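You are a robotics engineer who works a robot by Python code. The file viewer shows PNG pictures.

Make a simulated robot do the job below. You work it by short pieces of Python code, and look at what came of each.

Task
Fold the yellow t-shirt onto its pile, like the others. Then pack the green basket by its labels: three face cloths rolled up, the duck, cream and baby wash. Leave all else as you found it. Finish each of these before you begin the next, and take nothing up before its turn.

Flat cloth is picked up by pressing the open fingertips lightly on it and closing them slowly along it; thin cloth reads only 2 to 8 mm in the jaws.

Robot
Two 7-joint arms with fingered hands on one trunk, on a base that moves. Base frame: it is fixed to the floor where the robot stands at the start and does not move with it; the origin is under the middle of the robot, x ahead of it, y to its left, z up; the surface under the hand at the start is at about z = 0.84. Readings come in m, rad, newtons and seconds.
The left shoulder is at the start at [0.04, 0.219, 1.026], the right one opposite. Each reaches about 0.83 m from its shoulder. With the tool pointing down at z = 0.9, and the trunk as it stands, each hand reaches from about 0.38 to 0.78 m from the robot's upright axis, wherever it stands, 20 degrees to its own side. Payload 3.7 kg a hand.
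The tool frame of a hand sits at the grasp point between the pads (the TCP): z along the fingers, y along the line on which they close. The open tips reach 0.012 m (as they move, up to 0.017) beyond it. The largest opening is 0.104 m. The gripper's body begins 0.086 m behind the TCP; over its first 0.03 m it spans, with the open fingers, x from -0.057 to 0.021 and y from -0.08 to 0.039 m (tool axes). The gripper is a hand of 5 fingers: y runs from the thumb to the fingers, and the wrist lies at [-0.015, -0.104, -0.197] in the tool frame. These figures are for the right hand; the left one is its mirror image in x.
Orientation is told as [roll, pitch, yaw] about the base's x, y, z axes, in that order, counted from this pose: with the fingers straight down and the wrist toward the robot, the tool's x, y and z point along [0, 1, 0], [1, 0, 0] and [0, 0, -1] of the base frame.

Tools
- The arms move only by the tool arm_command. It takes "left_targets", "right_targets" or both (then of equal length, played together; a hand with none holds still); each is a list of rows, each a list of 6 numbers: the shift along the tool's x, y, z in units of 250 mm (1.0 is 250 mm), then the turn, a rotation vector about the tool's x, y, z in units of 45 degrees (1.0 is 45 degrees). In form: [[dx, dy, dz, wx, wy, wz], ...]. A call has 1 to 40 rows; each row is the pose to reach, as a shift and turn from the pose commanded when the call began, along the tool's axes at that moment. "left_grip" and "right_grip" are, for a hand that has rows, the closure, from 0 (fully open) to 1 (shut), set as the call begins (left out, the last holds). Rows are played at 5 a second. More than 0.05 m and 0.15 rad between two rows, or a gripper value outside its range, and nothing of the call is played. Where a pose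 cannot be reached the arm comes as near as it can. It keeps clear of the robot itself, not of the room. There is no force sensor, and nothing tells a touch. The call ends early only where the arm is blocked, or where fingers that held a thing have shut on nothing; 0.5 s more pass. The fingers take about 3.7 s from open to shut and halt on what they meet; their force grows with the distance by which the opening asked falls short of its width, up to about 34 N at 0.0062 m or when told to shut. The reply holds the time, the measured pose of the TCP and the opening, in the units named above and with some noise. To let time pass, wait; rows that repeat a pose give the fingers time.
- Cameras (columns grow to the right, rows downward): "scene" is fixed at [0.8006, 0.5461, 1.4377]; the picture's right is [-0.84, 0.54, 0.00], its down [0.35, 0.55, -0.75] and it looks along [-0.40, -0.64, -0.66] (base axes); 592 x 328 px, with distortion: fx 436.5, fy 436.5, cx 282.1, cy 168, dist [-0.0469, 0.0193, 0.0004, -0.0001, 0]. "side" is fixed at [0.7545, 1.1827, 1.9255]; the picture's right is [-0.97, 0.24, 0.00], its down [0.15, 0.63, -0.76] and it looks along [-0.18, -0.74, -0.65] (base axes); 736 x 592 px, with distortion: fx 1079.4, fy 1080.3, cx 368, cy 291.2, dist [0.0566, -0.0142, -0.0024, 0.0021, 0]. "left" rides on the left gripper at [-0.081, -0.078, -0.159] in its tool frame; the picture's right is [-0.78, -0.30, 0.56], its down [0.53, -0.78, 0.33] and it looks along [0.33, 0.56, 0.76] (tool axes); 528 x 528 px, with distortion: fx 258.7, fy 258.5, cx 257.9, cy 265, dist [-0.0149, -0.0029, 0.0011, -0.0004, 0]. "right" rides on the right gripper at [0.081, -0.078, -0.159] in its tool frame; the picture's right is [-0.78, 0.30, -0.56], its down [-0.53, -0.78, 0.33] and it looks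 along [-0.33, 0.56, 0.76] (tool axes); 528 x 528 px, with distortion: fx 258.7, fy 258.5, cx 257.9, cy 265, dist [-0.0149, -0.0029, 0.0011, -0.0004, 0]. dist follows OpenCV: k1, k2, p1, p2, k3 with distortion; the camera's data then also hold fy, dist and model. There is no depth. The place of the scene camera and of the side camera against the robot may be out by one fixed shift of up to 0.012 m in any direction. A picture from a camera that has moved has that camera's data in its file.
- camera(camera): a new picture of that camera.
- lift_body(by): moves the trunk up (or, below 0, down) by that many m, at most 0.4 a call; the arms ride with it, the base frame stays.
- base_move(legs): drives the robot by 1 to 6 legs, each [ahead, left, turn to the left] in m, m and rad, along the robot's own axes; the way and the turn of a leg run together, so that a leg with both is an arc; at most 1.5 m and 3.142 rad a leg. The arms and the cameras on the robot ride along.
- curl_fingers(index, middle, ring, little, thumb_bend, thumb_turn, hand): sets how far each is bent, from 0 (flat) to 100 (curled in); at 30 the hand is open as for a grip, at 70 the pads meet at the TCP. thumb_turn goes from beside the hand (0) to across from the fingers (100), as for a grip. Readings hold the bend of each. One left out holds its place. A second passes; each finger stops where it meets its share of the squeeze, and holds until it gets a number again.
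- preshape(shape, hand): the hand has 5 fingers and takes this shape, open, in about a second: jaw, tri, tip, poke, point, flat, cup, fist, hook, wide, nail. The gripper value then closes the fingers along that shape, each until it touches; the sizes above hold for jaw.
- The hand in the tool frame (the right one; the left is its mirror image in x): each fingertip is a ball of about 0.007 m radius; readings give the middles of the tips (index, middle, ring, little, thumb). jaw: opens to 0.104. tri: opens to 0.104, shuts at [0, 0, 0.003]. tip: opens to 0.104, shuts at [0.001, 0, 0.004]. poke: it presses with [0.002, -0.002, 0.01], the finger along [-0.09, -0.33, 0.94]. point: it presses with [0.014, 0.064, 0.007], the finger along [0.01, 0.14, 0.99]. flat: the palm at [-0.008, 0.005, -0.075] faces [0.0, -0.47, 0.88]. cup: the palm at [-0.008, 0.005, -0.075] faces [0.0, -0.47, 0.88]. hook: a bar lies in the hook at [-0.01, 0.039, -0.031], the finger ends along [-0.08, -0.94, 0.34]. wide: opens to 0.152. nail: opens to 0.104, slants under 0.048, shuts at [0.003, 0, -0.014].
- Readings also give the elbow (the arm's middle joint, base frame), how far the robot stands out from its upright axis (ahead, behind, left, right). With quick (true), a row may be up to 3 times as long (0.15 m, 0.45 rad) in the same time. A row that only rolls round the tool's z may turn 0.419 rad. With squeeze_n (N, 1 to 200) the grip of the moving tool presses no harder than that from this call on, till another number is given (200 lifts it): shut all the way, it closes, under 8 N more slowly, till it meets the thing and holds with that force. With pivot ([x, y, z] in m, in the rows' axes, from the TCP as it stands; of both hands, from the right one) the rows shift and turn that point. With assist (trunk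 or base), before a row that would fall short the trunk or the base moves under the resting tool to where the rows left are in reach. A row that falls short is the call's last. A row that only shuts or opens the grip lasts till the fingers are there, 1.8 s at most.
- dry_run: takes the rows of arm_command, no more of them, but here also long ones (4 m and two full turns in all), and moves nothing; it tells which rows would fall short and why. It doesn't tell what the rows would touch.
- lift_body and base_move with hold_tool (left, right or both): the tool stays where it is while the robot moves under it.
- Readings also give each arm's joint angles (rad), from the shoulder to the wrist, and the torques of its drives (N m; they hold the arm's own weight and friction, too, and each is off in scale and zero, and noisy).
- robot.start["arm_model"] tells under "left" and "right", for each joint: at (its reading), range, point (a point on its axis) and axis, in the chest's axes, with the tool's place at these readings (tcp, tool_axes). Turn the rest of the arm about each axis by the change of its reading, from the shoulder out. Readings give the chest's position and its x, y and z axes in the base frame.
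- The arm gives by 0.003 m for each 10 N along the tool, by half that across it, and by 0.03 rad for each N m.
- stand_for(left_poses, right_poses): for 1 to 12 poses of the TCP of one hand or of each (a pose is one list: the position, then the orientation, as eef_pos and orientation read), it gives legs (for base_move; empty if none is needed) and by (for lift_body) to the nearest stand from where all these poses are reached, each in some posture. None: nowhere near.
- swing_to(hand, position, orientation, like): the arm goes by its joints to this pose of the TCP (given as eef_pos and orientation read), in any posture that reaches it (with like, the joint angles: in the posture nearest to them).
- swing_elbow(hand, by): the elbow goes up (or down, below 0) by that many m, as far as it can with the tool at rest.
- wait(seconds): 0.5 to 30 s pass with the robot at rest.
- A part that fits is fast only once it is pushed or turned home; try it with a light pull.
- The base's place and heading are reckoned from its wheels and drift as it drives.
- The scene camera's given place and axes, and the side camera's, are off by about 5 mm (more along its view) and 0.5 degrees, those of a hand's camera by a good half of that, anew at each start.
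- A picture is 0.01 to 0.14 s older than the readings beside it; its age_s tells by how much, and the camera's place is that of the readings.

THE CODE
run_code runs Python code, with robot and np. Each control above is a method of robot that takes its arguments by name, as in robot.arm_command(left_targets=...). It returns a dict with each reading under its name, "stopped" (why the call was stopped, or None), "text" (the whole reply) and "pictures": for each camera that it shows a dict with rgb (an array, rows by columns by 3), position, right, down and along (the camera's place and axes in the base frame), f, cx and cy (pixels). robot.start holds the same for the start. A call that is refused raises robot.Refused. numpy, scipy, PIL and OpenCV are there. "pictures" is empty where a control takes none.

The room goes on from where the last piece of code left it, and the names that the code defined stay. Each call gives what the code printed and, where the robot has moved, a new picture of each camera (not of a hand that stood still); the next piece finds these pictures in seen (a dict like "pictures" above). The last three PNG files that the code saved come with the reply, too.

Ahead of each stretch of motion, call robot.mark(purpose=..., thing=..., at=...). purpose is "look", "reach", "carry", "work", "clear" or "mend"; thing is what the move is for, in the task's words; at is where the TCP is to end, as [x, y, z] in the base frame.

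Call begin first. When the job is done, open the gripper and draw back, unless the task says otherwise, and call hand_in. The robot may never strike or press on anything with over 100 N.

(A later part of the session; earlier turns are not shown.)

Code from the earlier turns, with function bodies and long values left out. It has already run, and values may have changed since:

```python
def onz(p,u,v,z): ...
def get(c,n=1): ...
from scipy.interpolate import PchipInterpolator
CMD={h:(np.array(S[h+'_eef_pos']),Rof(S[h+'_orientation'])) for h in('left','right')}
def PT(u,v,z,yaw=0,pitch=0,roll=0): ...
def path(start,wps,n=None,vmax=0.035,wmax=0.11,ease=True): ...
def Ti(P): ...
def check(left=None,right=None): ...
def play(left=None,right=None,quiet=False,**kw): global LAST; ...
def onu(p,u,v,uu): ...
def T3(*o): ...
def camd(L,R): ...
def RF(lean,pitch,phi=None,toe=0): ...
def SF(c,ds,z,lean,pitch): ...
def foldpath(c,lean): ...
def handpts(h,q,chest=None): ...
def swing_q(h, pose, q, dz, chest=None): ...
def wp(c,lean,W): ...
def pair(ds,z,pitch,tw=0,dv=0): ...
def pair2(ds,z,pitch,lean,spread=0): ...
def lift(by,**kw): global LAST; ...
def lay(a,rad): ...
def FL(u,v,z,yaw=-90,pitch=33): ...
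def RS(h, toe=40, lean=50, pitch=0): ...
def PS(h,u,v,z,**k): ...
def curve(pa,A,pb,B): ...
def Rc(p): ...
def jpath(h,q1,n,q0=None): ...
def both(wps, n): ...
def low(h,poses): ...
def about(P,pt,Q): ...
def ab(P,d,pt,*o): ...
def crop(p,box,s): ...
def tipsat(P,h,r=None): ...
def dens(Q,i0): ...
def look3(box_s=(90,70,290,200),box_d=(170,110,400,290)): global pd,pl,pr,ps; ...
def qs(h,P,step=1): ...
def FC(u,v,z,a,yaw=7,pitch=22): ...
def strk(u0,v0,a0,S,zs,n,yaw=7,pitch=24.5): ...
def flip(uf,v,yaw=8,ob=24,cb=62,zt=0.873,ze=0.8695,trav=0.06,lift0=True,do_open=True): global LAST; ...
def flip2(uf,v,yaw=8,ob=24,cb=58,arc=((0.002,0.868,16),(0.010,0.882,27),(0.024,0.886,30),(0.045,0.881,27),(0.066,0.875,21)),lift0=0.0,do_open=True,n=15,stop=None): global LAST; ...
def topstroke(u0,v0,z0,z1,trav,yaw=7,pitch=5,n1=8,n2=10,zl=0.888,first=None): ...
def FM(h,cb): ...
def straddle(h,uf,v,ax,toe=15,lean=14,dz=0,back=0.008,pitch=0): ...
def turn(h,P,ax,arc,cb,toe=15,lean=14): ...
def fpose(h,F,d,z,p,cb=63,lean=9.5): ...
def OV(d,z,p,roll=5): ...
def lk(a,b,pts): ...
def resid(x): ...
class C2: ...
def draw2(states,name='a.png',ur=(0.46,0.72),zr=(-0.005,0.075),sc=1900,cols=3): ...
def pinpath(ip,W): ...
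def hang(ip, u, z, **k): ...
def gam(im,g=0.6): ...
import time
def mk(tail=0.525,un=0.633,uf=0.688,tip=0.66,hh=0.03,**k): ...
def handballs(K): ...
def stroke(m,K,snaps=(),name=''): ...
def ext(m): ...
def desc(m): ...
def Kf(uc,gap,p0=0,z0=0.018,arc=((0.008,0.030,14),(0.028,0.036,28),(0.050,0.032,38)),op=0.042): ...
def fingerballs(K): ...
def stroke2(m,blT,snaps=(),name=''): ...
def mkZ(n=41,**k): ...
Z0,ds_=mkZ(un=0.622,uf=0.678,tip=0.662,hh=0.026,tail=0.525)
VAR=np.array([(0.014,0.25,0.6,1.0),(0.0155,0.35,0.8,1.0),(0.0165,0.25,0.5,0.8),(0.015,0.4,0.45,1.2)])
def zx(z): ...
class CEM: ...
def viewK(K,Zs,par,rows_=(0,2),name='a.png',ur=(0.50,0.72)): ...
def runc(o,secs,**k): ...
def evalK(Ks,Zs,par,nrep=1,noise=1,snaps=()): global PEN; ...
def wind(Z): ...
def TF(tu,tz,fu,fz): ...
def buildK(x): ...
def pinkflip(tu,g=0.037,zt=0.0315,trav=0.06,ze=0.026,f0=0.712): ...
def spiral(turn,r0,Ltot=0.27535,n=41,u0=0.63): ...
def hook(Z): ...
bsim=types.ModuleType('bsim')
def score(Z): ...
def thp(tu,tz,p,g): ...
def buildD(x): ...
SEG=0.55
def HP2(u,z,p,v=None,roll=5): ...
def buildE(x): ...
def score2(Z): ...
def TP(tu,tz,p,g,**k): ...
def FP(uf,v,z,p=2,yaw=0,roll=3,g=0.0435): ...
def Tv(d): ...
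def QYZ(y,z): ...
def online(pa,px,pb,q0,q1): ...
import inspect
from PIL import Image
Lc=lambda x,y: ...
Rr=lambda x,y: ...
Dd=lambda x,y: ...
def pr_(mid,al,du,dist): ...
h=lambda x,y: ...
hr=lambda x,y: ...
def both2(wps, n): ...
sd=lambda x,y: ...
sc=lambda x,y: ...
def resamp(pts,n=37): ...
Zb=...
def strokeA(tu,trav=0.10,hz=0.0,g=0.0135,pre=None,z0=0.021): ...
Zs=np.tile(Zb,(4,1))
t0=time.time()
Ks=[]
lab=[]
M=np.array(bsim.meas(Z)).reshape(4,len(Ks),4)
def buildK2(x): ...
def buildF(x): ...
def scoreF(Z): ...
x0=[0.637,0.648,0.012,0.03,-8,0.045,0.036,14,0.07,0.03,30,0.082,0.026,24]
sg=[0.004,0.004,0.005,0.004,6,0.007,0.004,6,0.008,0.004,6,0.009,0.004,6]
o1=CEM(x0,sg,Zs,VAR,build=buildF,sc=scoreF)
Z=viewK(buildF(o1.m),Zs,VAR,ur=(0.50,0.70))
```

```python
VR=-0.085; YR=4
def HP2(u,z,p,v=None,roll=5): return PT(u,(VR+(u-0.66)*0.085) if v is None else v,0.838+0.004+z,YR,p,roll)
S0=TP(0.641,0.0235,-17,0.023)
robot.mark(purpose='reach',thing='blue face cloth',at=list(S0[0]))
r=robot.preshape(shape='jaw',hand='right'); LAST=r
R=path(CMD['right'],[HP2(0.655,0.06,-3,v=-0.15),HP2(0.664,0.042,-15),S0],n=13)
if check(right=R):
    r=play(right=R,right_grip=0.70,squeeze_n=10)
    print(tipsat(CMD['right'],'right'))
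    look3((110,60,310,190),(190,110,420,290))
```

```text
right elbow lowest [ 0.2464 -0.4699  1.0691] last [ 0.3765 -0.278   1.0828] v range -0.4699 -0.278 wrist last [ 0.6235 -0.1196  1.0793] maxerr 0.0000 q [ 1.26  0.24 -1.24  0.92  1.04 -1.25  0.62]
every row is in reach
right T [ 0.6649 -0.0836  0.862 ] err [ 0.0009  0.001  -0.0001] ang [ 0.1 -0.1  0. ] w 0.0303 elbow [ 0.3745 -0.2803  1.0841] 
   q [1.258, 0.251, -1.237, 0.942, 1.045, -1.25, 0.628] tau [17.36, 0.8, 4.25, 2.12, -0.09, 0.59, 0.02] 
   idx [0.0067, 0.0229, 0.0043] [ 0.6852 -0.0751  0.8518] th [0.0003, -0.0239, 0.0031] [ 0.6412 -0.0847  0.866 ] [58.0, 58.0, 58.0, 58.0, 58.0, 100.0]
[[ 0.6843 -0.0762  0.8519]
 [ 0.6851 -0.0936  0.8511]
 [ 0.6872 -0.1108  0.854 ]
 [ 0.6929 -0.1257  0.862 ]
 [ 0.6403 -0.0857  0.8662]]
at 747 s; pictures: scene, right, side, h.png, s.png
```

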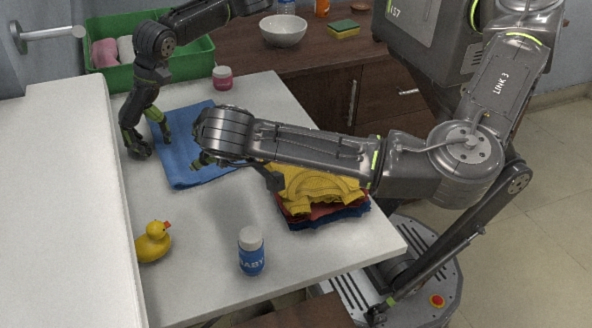

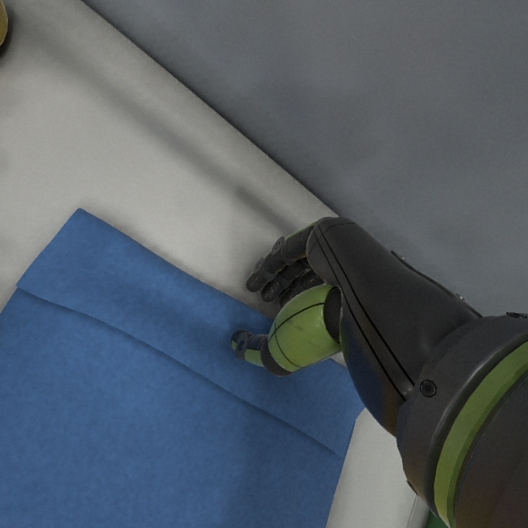

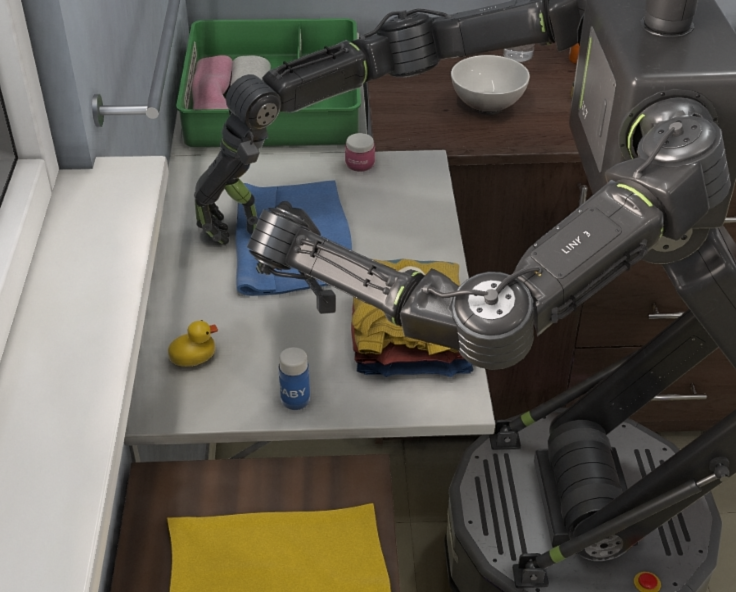

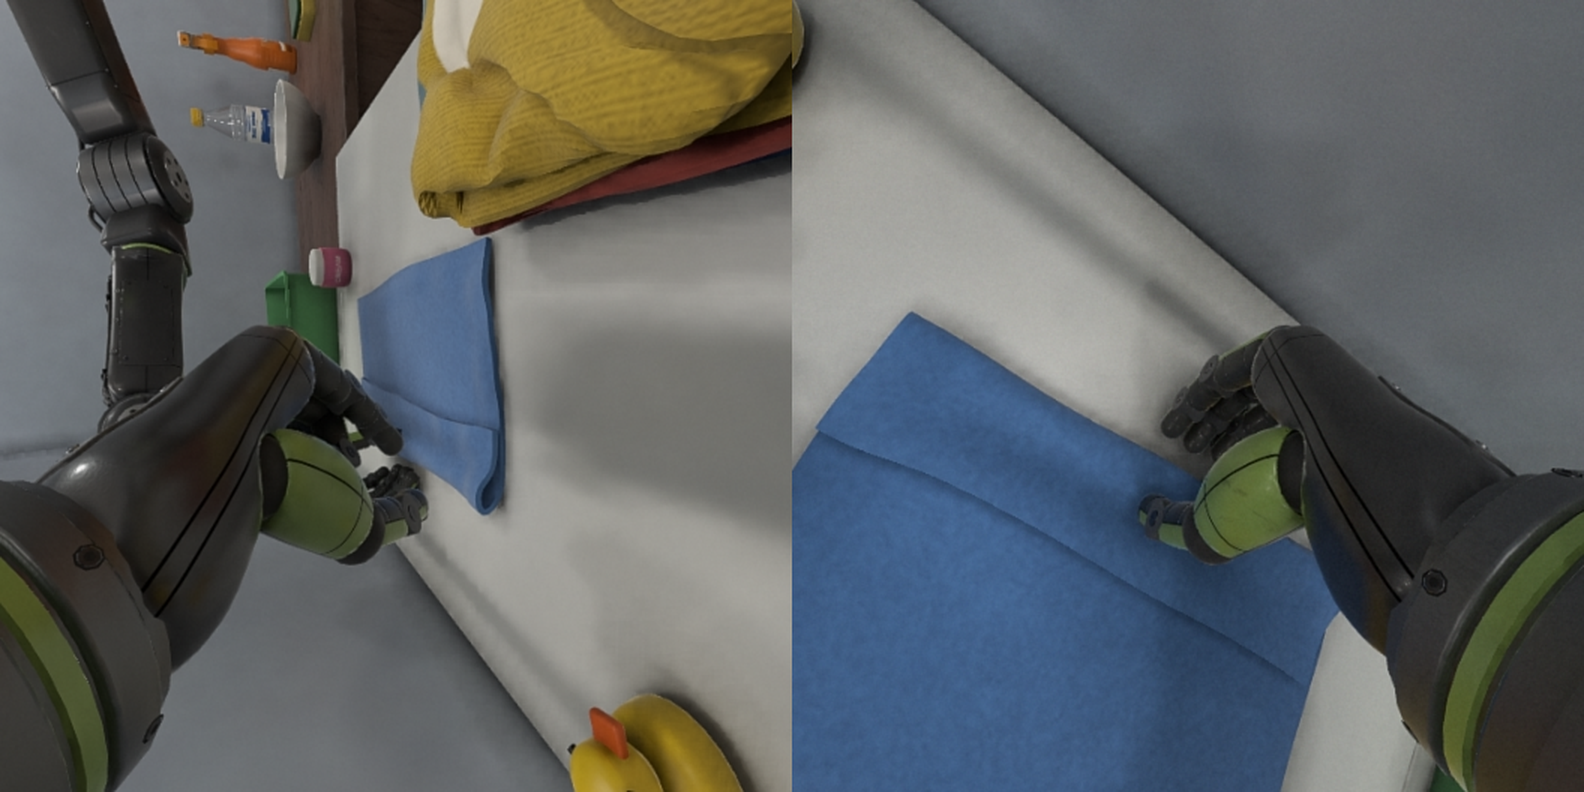

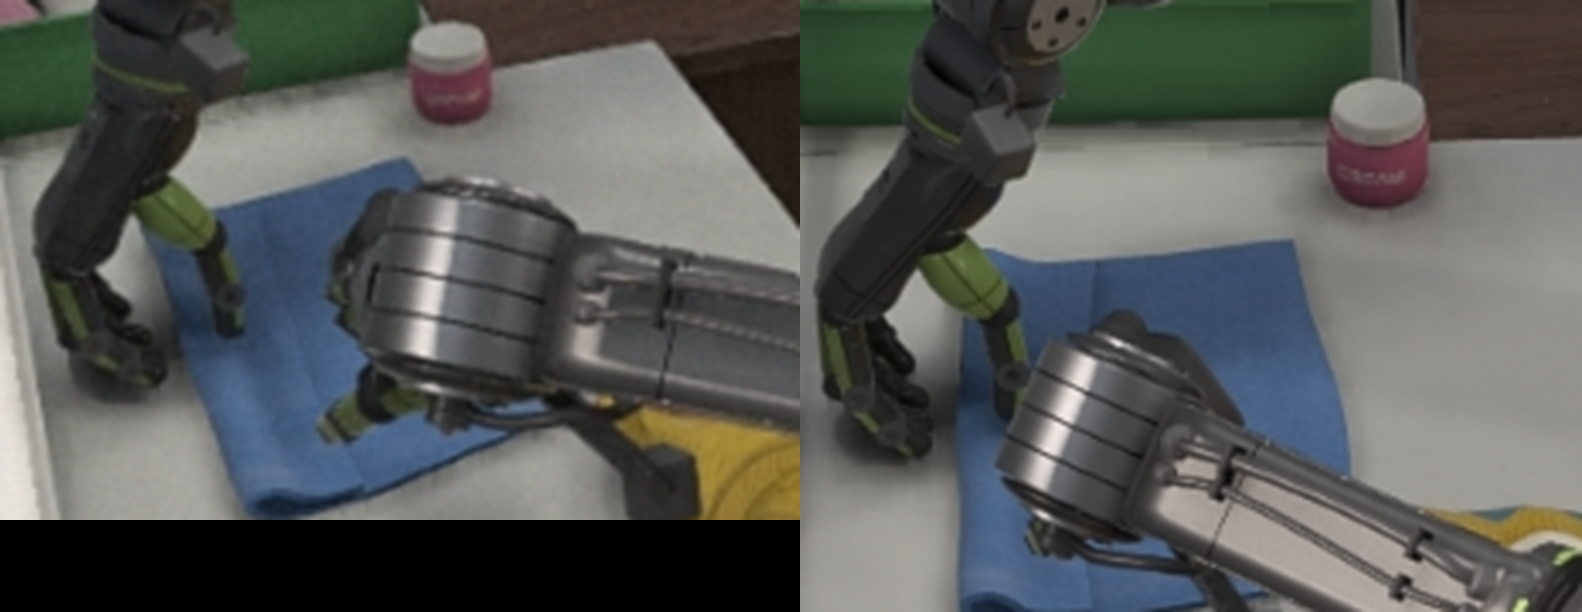

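```python
robot.mark(purpose='work',thing='blue face cloth',at=list(HP2(0.57,0.03,28)[0]))
c=0.653
R=path(CMD['right'],[HP2(0.659,0.0185,-19.5),HP2(c,0.0165,-20)],n=6); R+=[R[-1]]*2
r=play(right=R,right_grip=1,squeeze_n=10)
print(tipsat(CMD['right'],'right'))
look3((110,60,310,190),(190,110,420,290))
```

```text
right T [ 0.6536 -0.0838  0.8587] err [0.0006 0.0018 0.0002] ang [-0.2  0.  -0. ] w 0.0 elbow [ 0.3747 -0.2775  1.083 ] 
   q [1.255, 0.244, -1.234, 0.935, 1.066, -1.297, 0.625] tau [17.36, 0.11, 4.31, 1.71, -0.11, 0.43, -0.01] 
   idx [0.0057, 0.0016, 0.0037] [ 0.6536 -0.0778  0.8551] th [0.0001, -0.0057, 0.0035] [ 0.6471 -0.0839  0.8574] [70.0, 70.0, 72.0, 72.0, 70.0, 100.0]
[[ 0.653  -0.0796  0.855 ]
 [ 0.6532 -0.0967  0.851 ]
 [ 0.6529 -0.1129  0.8567]
 [ 0.6607 -0.128   0.8657]
 [ 0.6464 -0.0856  0.8572]]
at 749 s; pictures: scene, right, side, h.png, s.png
```

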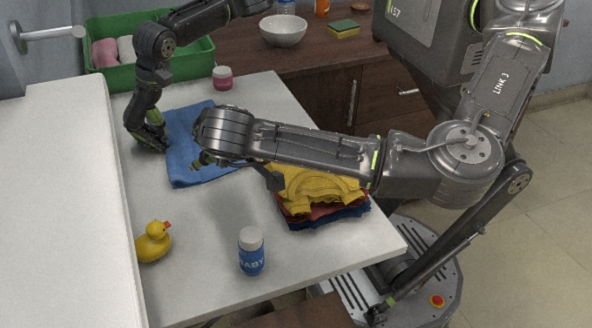

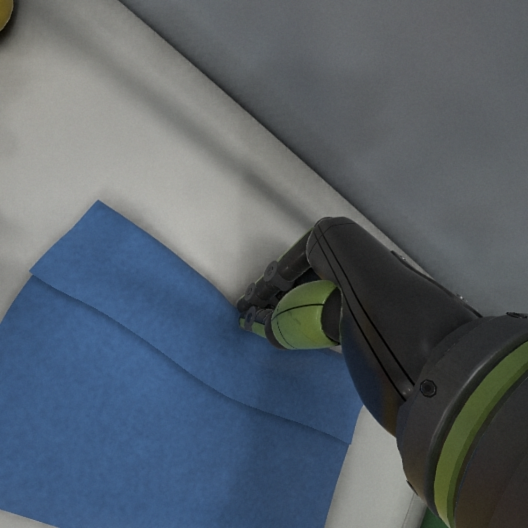

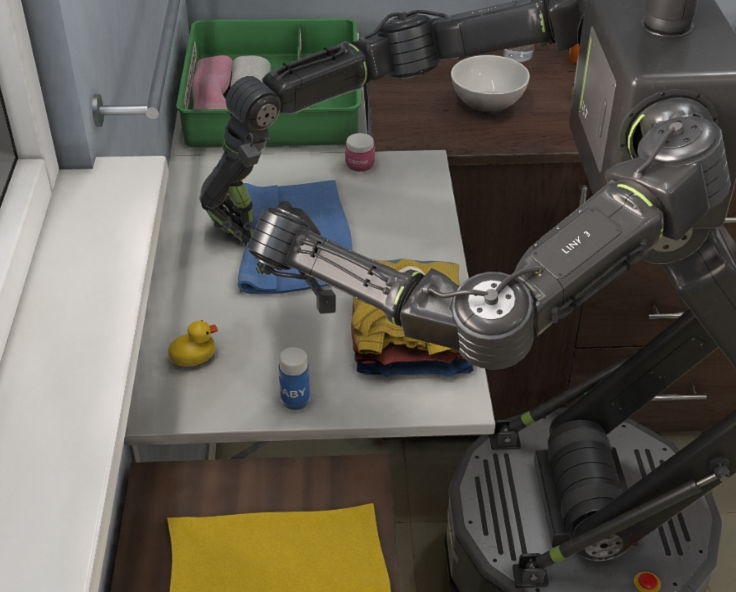

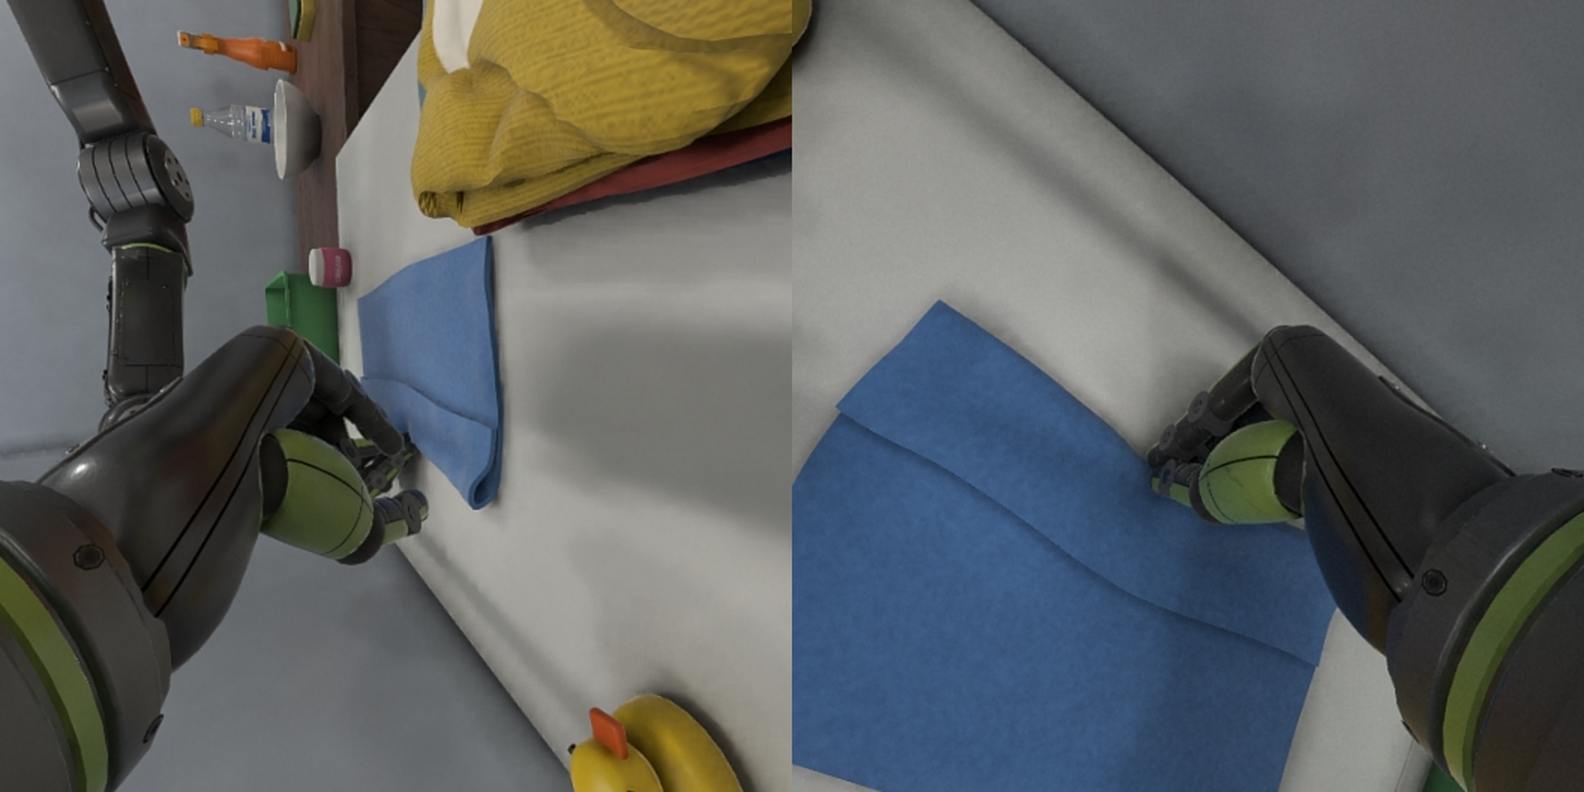

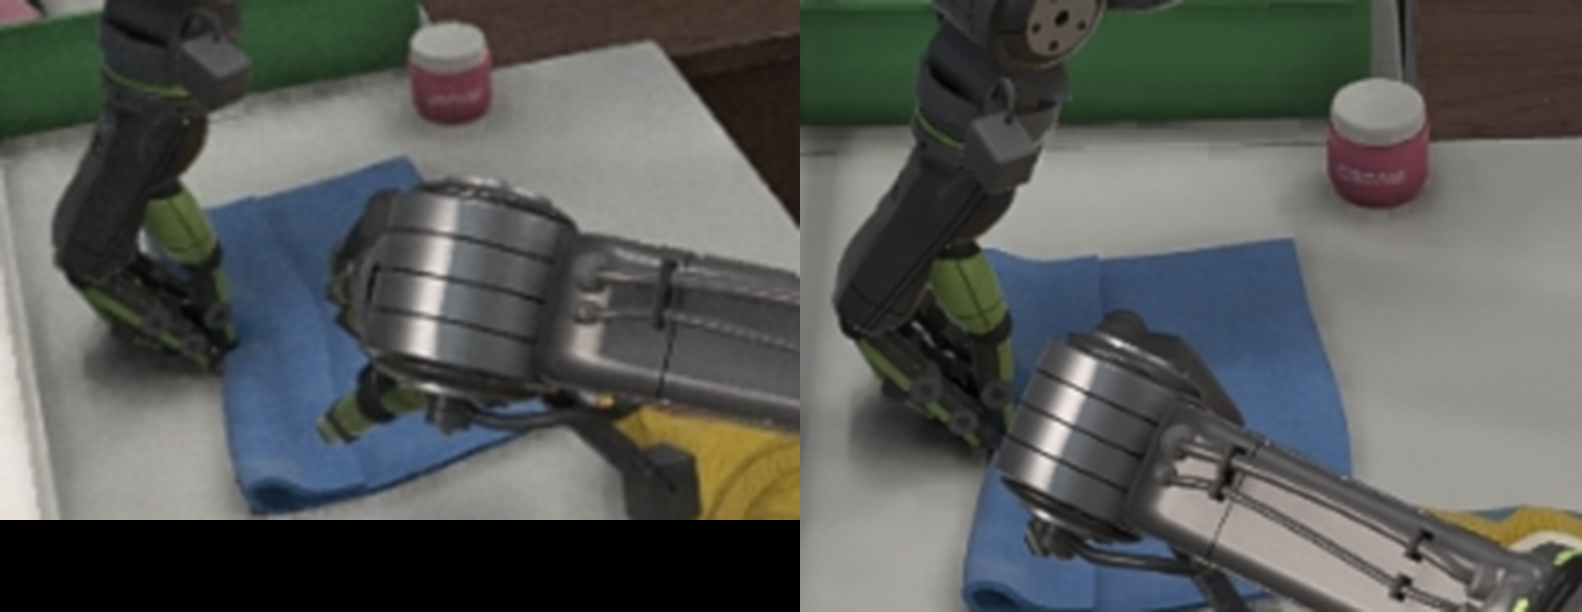

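```python
ps=get('scene',4); pr=get('right',3); pl=get('left',3); pd=get('side',3)
W=Image.new('RGB',(1600,1200))
W.paste(crop(pr,(200,270,300,345),8),(0,0)); W.paste(crop(ps,(135,120,195,165),13.3),(800,0)); W.paste(crop(pl,(235,260,335,335),8),(0,600)); W.paste(crop(pd,(210,205,270,250),13.3),(800,600))
a=np.array(W).astype(float); a=255*(a/255)**0.7; Image.fromarray(a.astype(np.uint8)).save('a.png')
for q in [(940,300),(1050,375),(1120,432),(1148,460),(1240,527),(1300,530)]: print('far',Ti(onz(pr,*hr(*q),0.851)))
for q in [(838,408),(930,462),(1030,527),(1130,595),(1220,628),(1315,665)]: print('tip',Ti(onz(pr,*hr(*q),0.849)))
```

```text
far [0.6593 0.0458 0.851 ]
far [ 0.6586 -0.0109  0.851 ]
far [ 0.6542 -0.0542  0.851 ]
far [ 0.65   -0.0742  0.851 ]
far [ 0.6466 -0.1392  0.851 ]
far [ 0.6638 -0.1758  0.851 ]
tip [0.5999 0.0486 0.849 ]
tip [0.5991 0.008  0.849 ]
tip [ 0.5956 -0.0432  0.849 ]
tip [ 0.5901 -0.1028  0.849 ]
tip [ 0.5963 -0.1573  0.849 ]
tip [ 0.6028 -0.2267  0.849 ]
at 749 s; pictures: a.png
```

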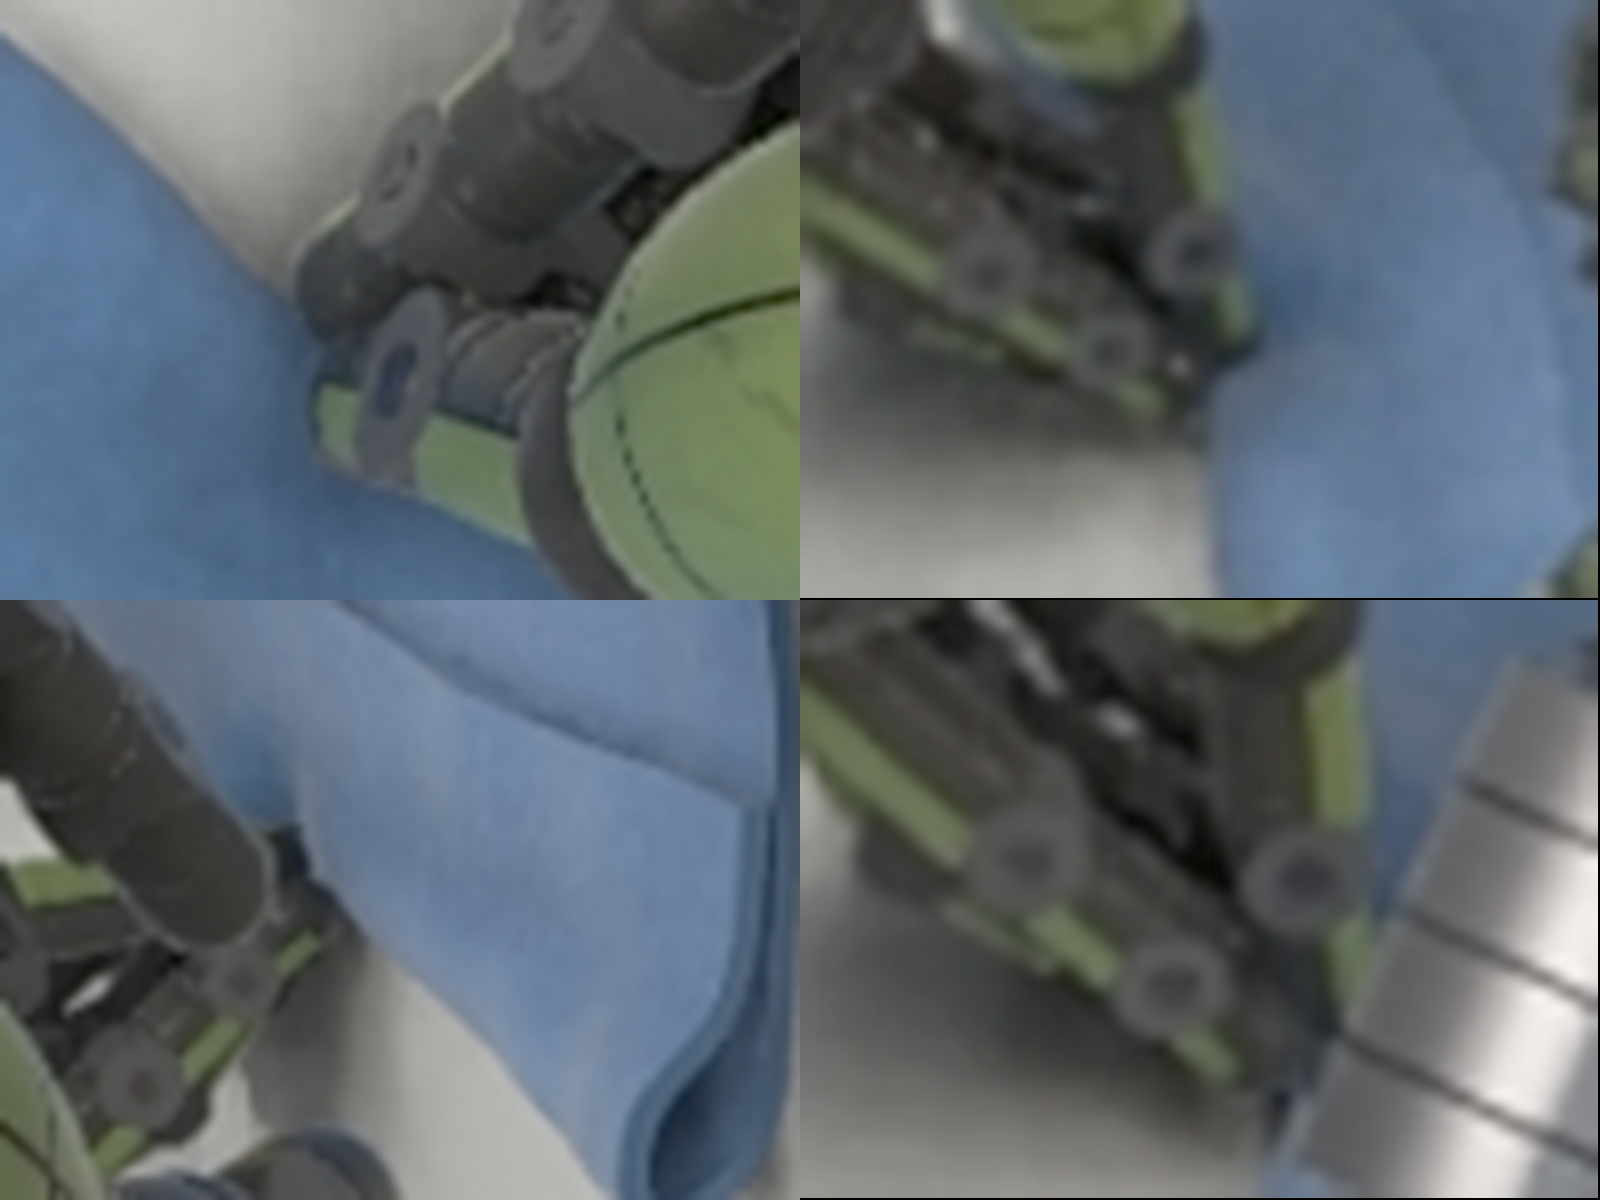

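```python
robot.mark(purpose='mend',thing='blue face cloth',at=list(HP2(0.647,0.0155,-9)[0]))
R=path(CMD['right'],[HP2(0.654,0.027,-15),HP2(0.649,0.027,-10)],n=6)+path(HP2(0.649,0.027,-10),[HP2(0.647,0.0155,-9)],n=3)
r=play(right=R,right_grip=0.65,squeeze_n=10)
print(tipsat(CMD['right'],'right'))
def zoom4():
    global ps,pr,pl,pd
    ps=get('scene',3); pr=get('right',2); pl=get('left',2); pd=get('side',2)
    W=Image.new('RGB',(1600,1200))
    W.paste(crop(pr,(0,150,400,450),2),(0,0)); W.paste(crop(ps,(125,90,258,190),6),(800,0)); W.paste(crop(pl,(200,190,400,340),4).rotate(0),(0,600)); W.paste(crop(pd,(200,170,380,305),4.44),(800,600))
    a=np.array(W).astype(float); a=255*(a/255)**0.75; Image.fromarray(a.astype(np.uint8)).save('a.png')
zoom4()
```

```text
right T [ 0.6484 -0.0847  0.8592] err [0.0014 0.0014 0.0017] ang [-0.1 -0.3 -0. ] w 0.037 elbow [ 0.3581 -0.3212  1.071 ] 
   q [1.201, 0.386, -1.281, 1.248, 0.904, -1.182, 0.831] tau [15.02, 0.03, 3.81, 1.33, -0.02, 0.34, 0.04] 
   idx [0.0058, 0.0247, 0.0044] [ 0.6718 -0.077   0.8516] th [0.0, -0.0275, 0.0026] [ 0.6209 -0.0864  0.8608] [56.0, 57.0, 56.0, 56.0, 57.0, 100.0]
[[ 0.6703 -0.0783  0.8498]
 [ 0.6714 -0.0955  0.8484]
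 [ 0.6735 -0.1107  0.8516]
 [ 0.6785 -0.1289  0.8612]
 [ 0.6195 -0.0878  0.8592]]
at 751 s; pictures: scene, right, side, a.png
```

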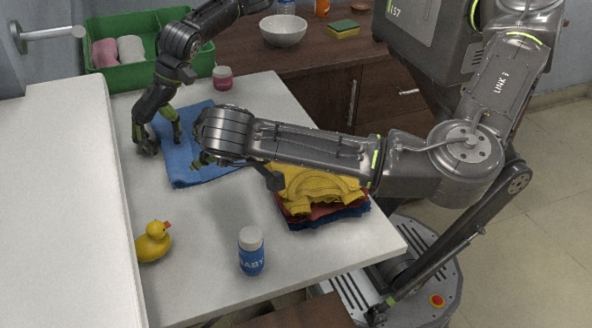

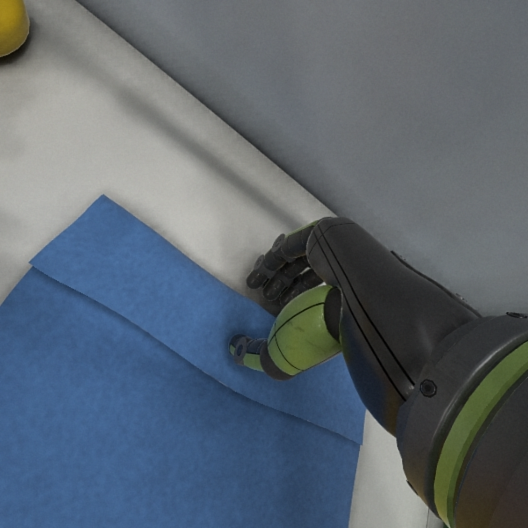

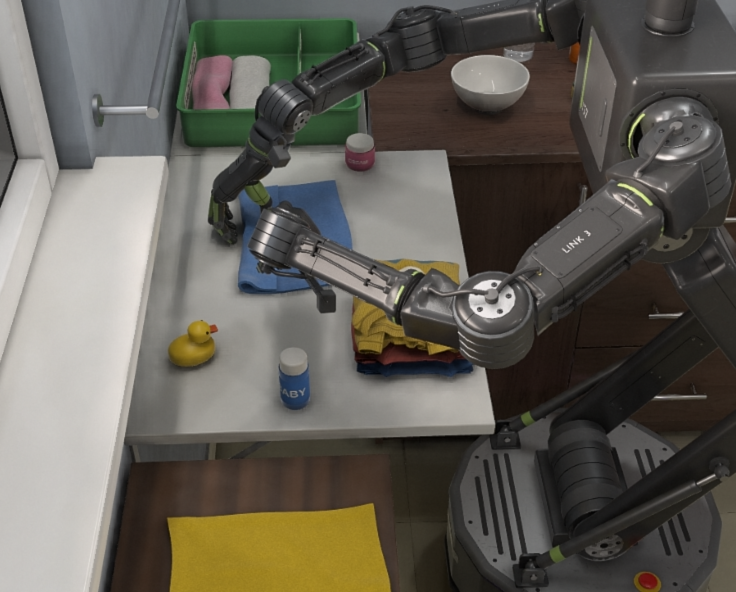

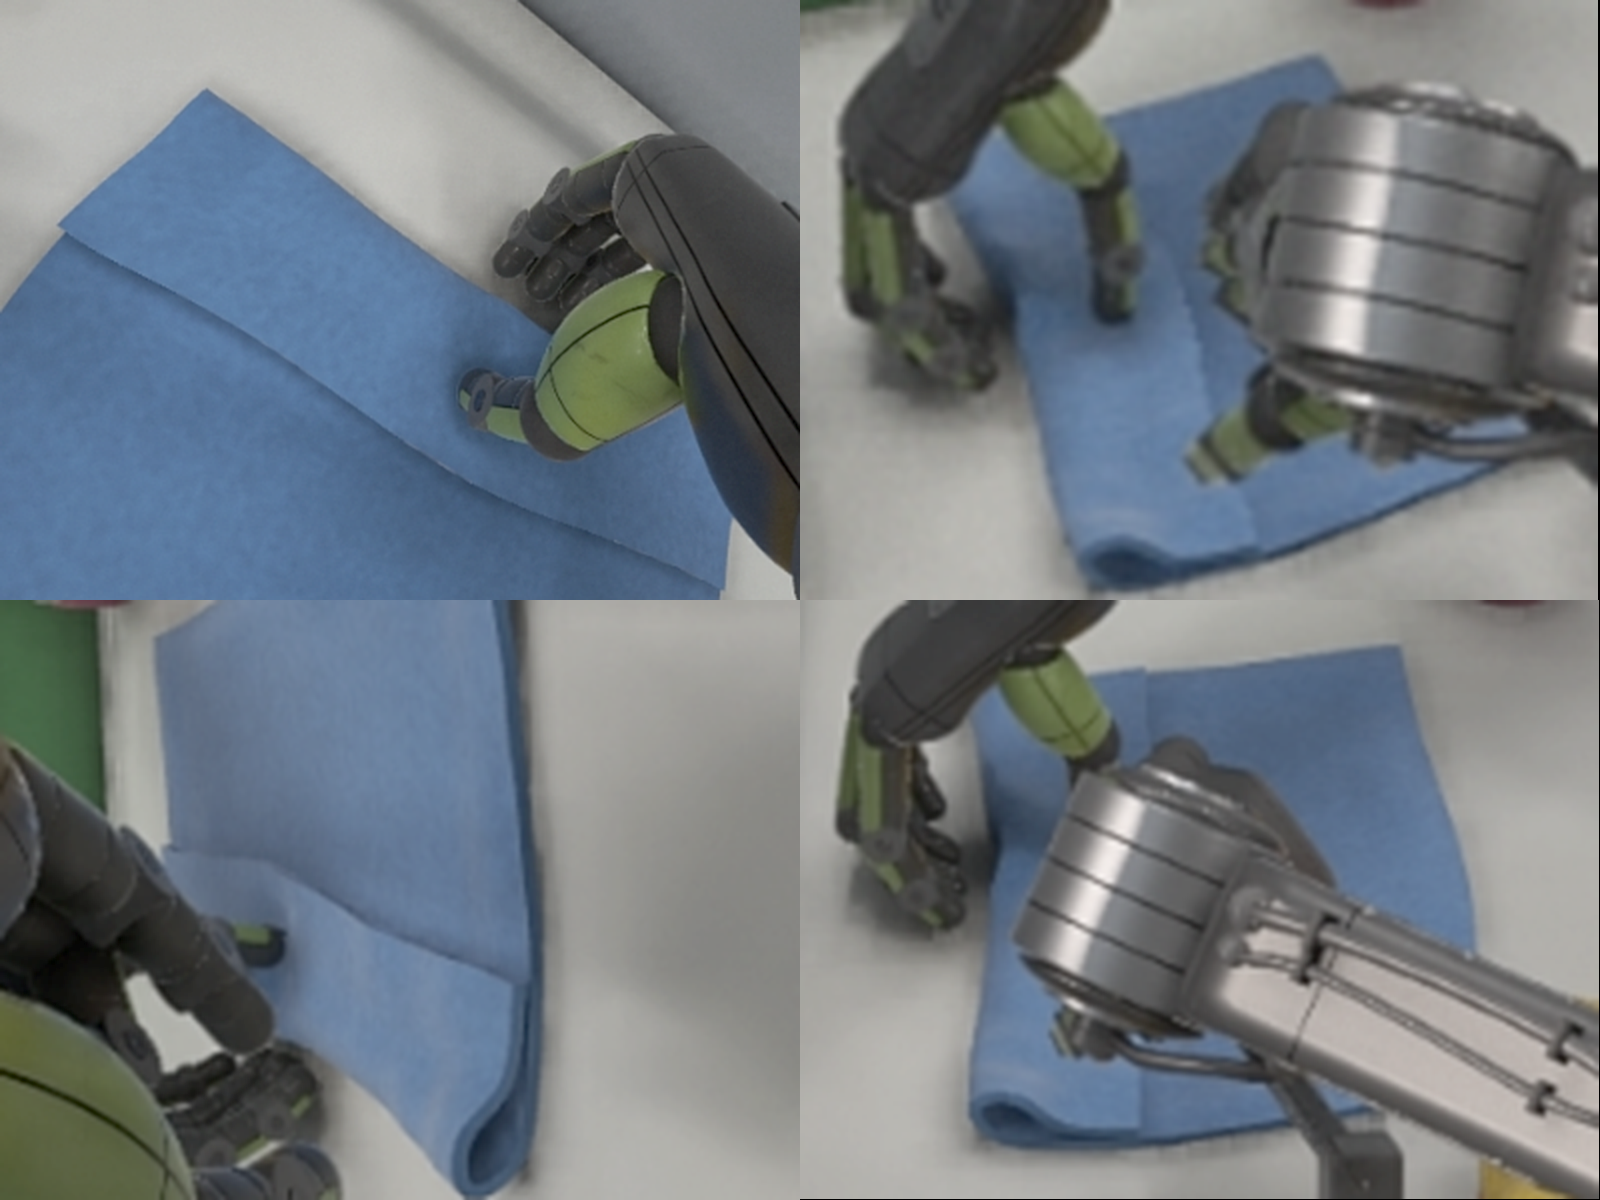

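```python
r=play(right=path(CMD['right'],[HP2(0.648,0.0142,-5)],n=2),squeeze_n=10)
R=path(CMD['right'],[HP2(0.647,0.0142,-9),HP2(0.646,0.0145,-18)],n=7); R+=[R[-1]]*2
r=play(right=R,right_grip=1,squeeze_n=10)
print(tipsat(CMD['right'],'right'))
zoom4()
```

```text
right T [ 0.6483 -0.0847  0.8582] err [0.0003 0.0014 0.002 ] ang [ 0.1 -0.1 -0.2] w 0.0374 elbow [ 0.3526 -0.3306  1.065 ] 
   q [1.176, 0.419, -1.286, 1.319, 0.831, -1.143, 0.89] tau [14.05, 0.07, 4.43, 1.29, -0.29, 0.55, 0.04] 
   idx [0.0058, 0.0247, 0.0044] [ 0.6721 -0.0769  0.8522] th [0.0, -0.0275, 0.0026] [ 0.6207 -0.0863  0.858 ] [56.0, 57.0, 56.0, 56.0, 55.0, 100.0]
right T [ 0.6464 -0.0847  0.857 ] err [0.0004 0.0015 0.0005] ang [-0.2 -0.1 -0.2] w 0.0 elbow [ 0.37   -0.2936  1.079 ] 
   q [1.237, 0.295, -1.255, 1.047, 1.04, -1.279, 0.693] tau [16.29, -0.2, 4.17, 1.55, -0.22, 0.46, 0.04] 
   idx [0.0065, 0.0046, 0.005] [ 0.6489 -0.0777  0.8514] th [0.0013, -0.0135, 0.0044] [ 0.6321 -0.084   0.8571] [68.0, 71.0, 71.0, 72.0, 69.0, 100.0]
[[ 0.6485 -0.0791  0.8509]
 [ 0.649  -0.0975  0.8496]
 [ 0.6473 -0.1131  0.8539]
 [ 0.6532 -0.1298  0.8637]
 [ 0.6318 -0.0855  0.8566]]
at 754 s; pictures: scene, right, side, a.png
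```

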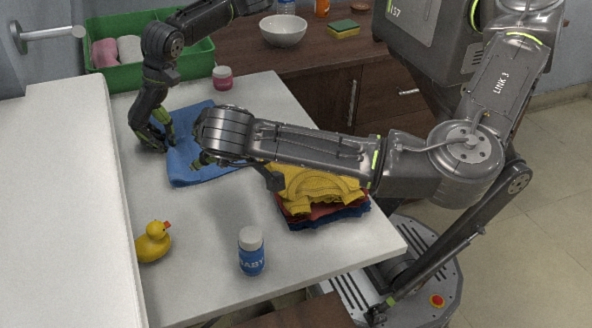

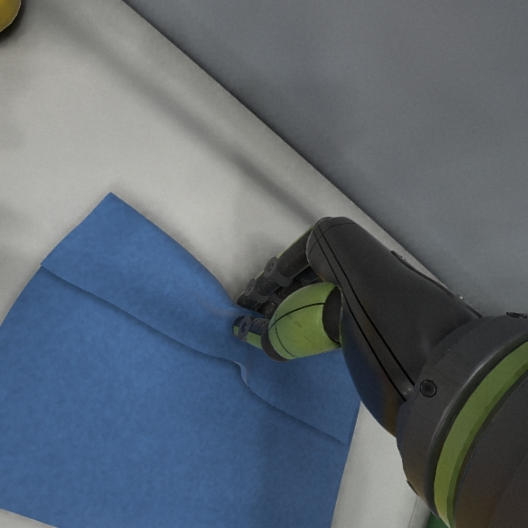

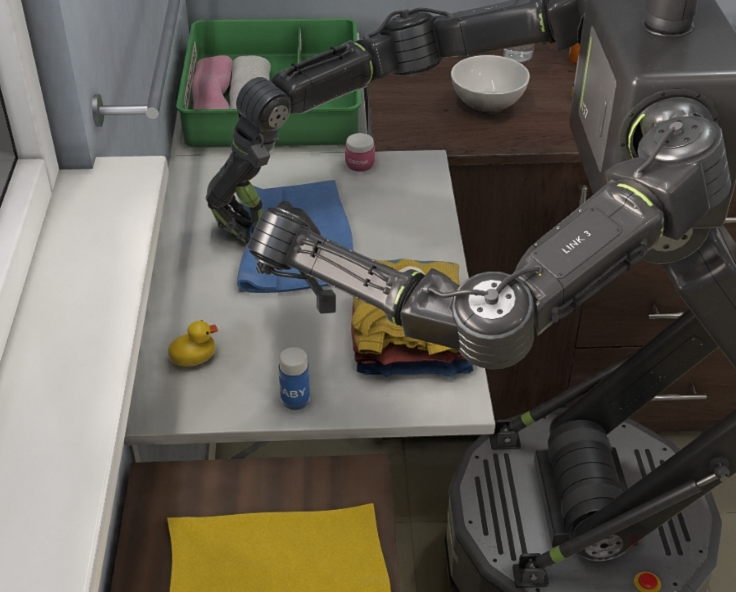

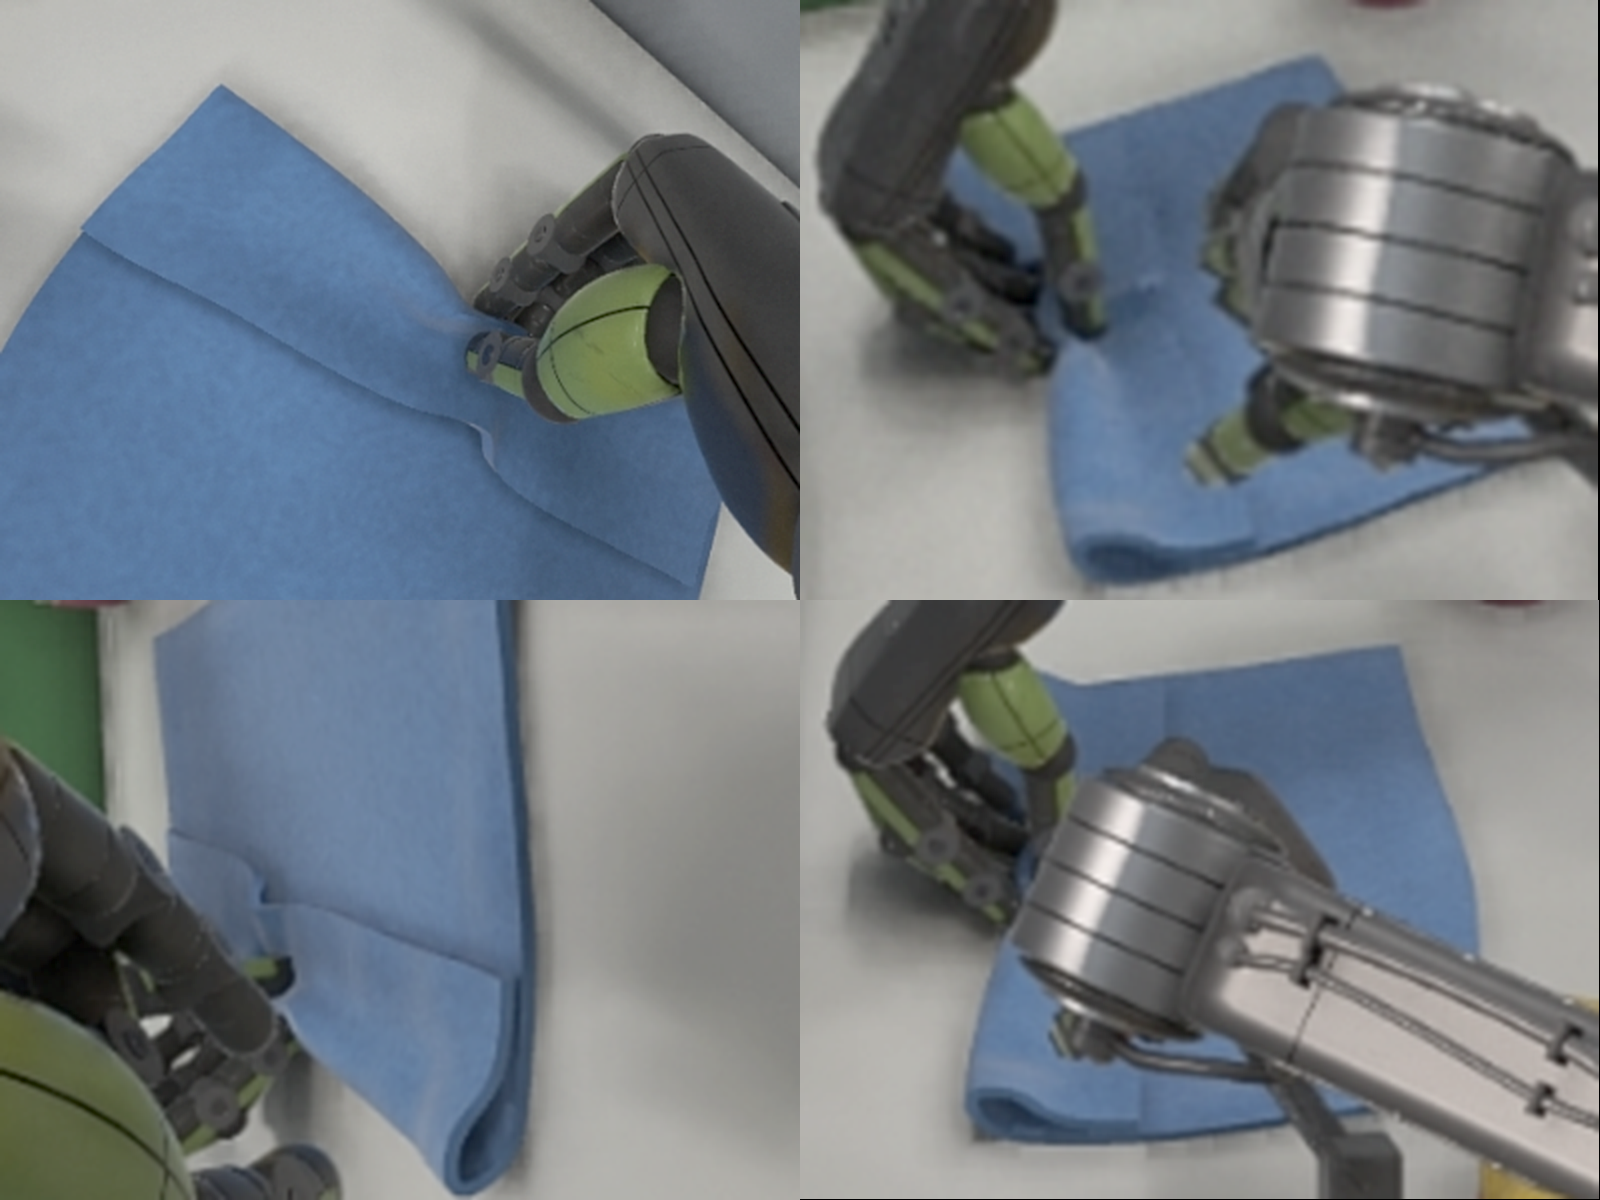

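```python
c=0.646
robot.mark(purpose='work',thing='blue face cloth',at=list(HP2(c-0.088,0.034,27)[0]))
R=path(CMD['right'],[HP2(c-0.003,0.029,-14),HP2(c-0.020,0.044,-3),HP2(c-0.045,0.047,10),HP2(c-0.072,0.041,21),HP2(c-0.088,0.034,27)],n=13)
if check(right=R):
    r=play(right=R,squeeze_n=10)
    zoom4()
```

```text
right elbow lowest [ 0.2751 -0.4124  1.0155] last [ 0.2751 -0.4124  1.0155] v range -0.4124 -0.306 wrist last [ 0.3789 -0.1383  1.0024] maxerr 0.0000 q [ 0.88  0.71 -1.36  2.03 -0.08 -1.16  1.46]
every row is in reach
right T [ 0.5581 -0.0927  0.8761] err [0.0001 0.001  0.0001] ang [ 0.1  0.2 -0.1] w 0.0 elbow [ 0.2741 -0.4123  1.0182] 
   q [0.89, 0.714, -1.368, 2.033, -0.075, -1.168, 1.461] tau [11.35, 1.92, 5.08, 2.66, -0.88, 0.36, 0.01] 
   idx [0.0069, 0.0071, 0.0058] [ 0.5663 -0.0847  0.8747] th [0.0018, -0.0105, 0.003] [ 0.5499 -0.0912  0.8688] [67.0, 70.0, 72.0, 72.0, 68.0, 100.0]
at 757 s; pictures: scene, right, side, a.png
```

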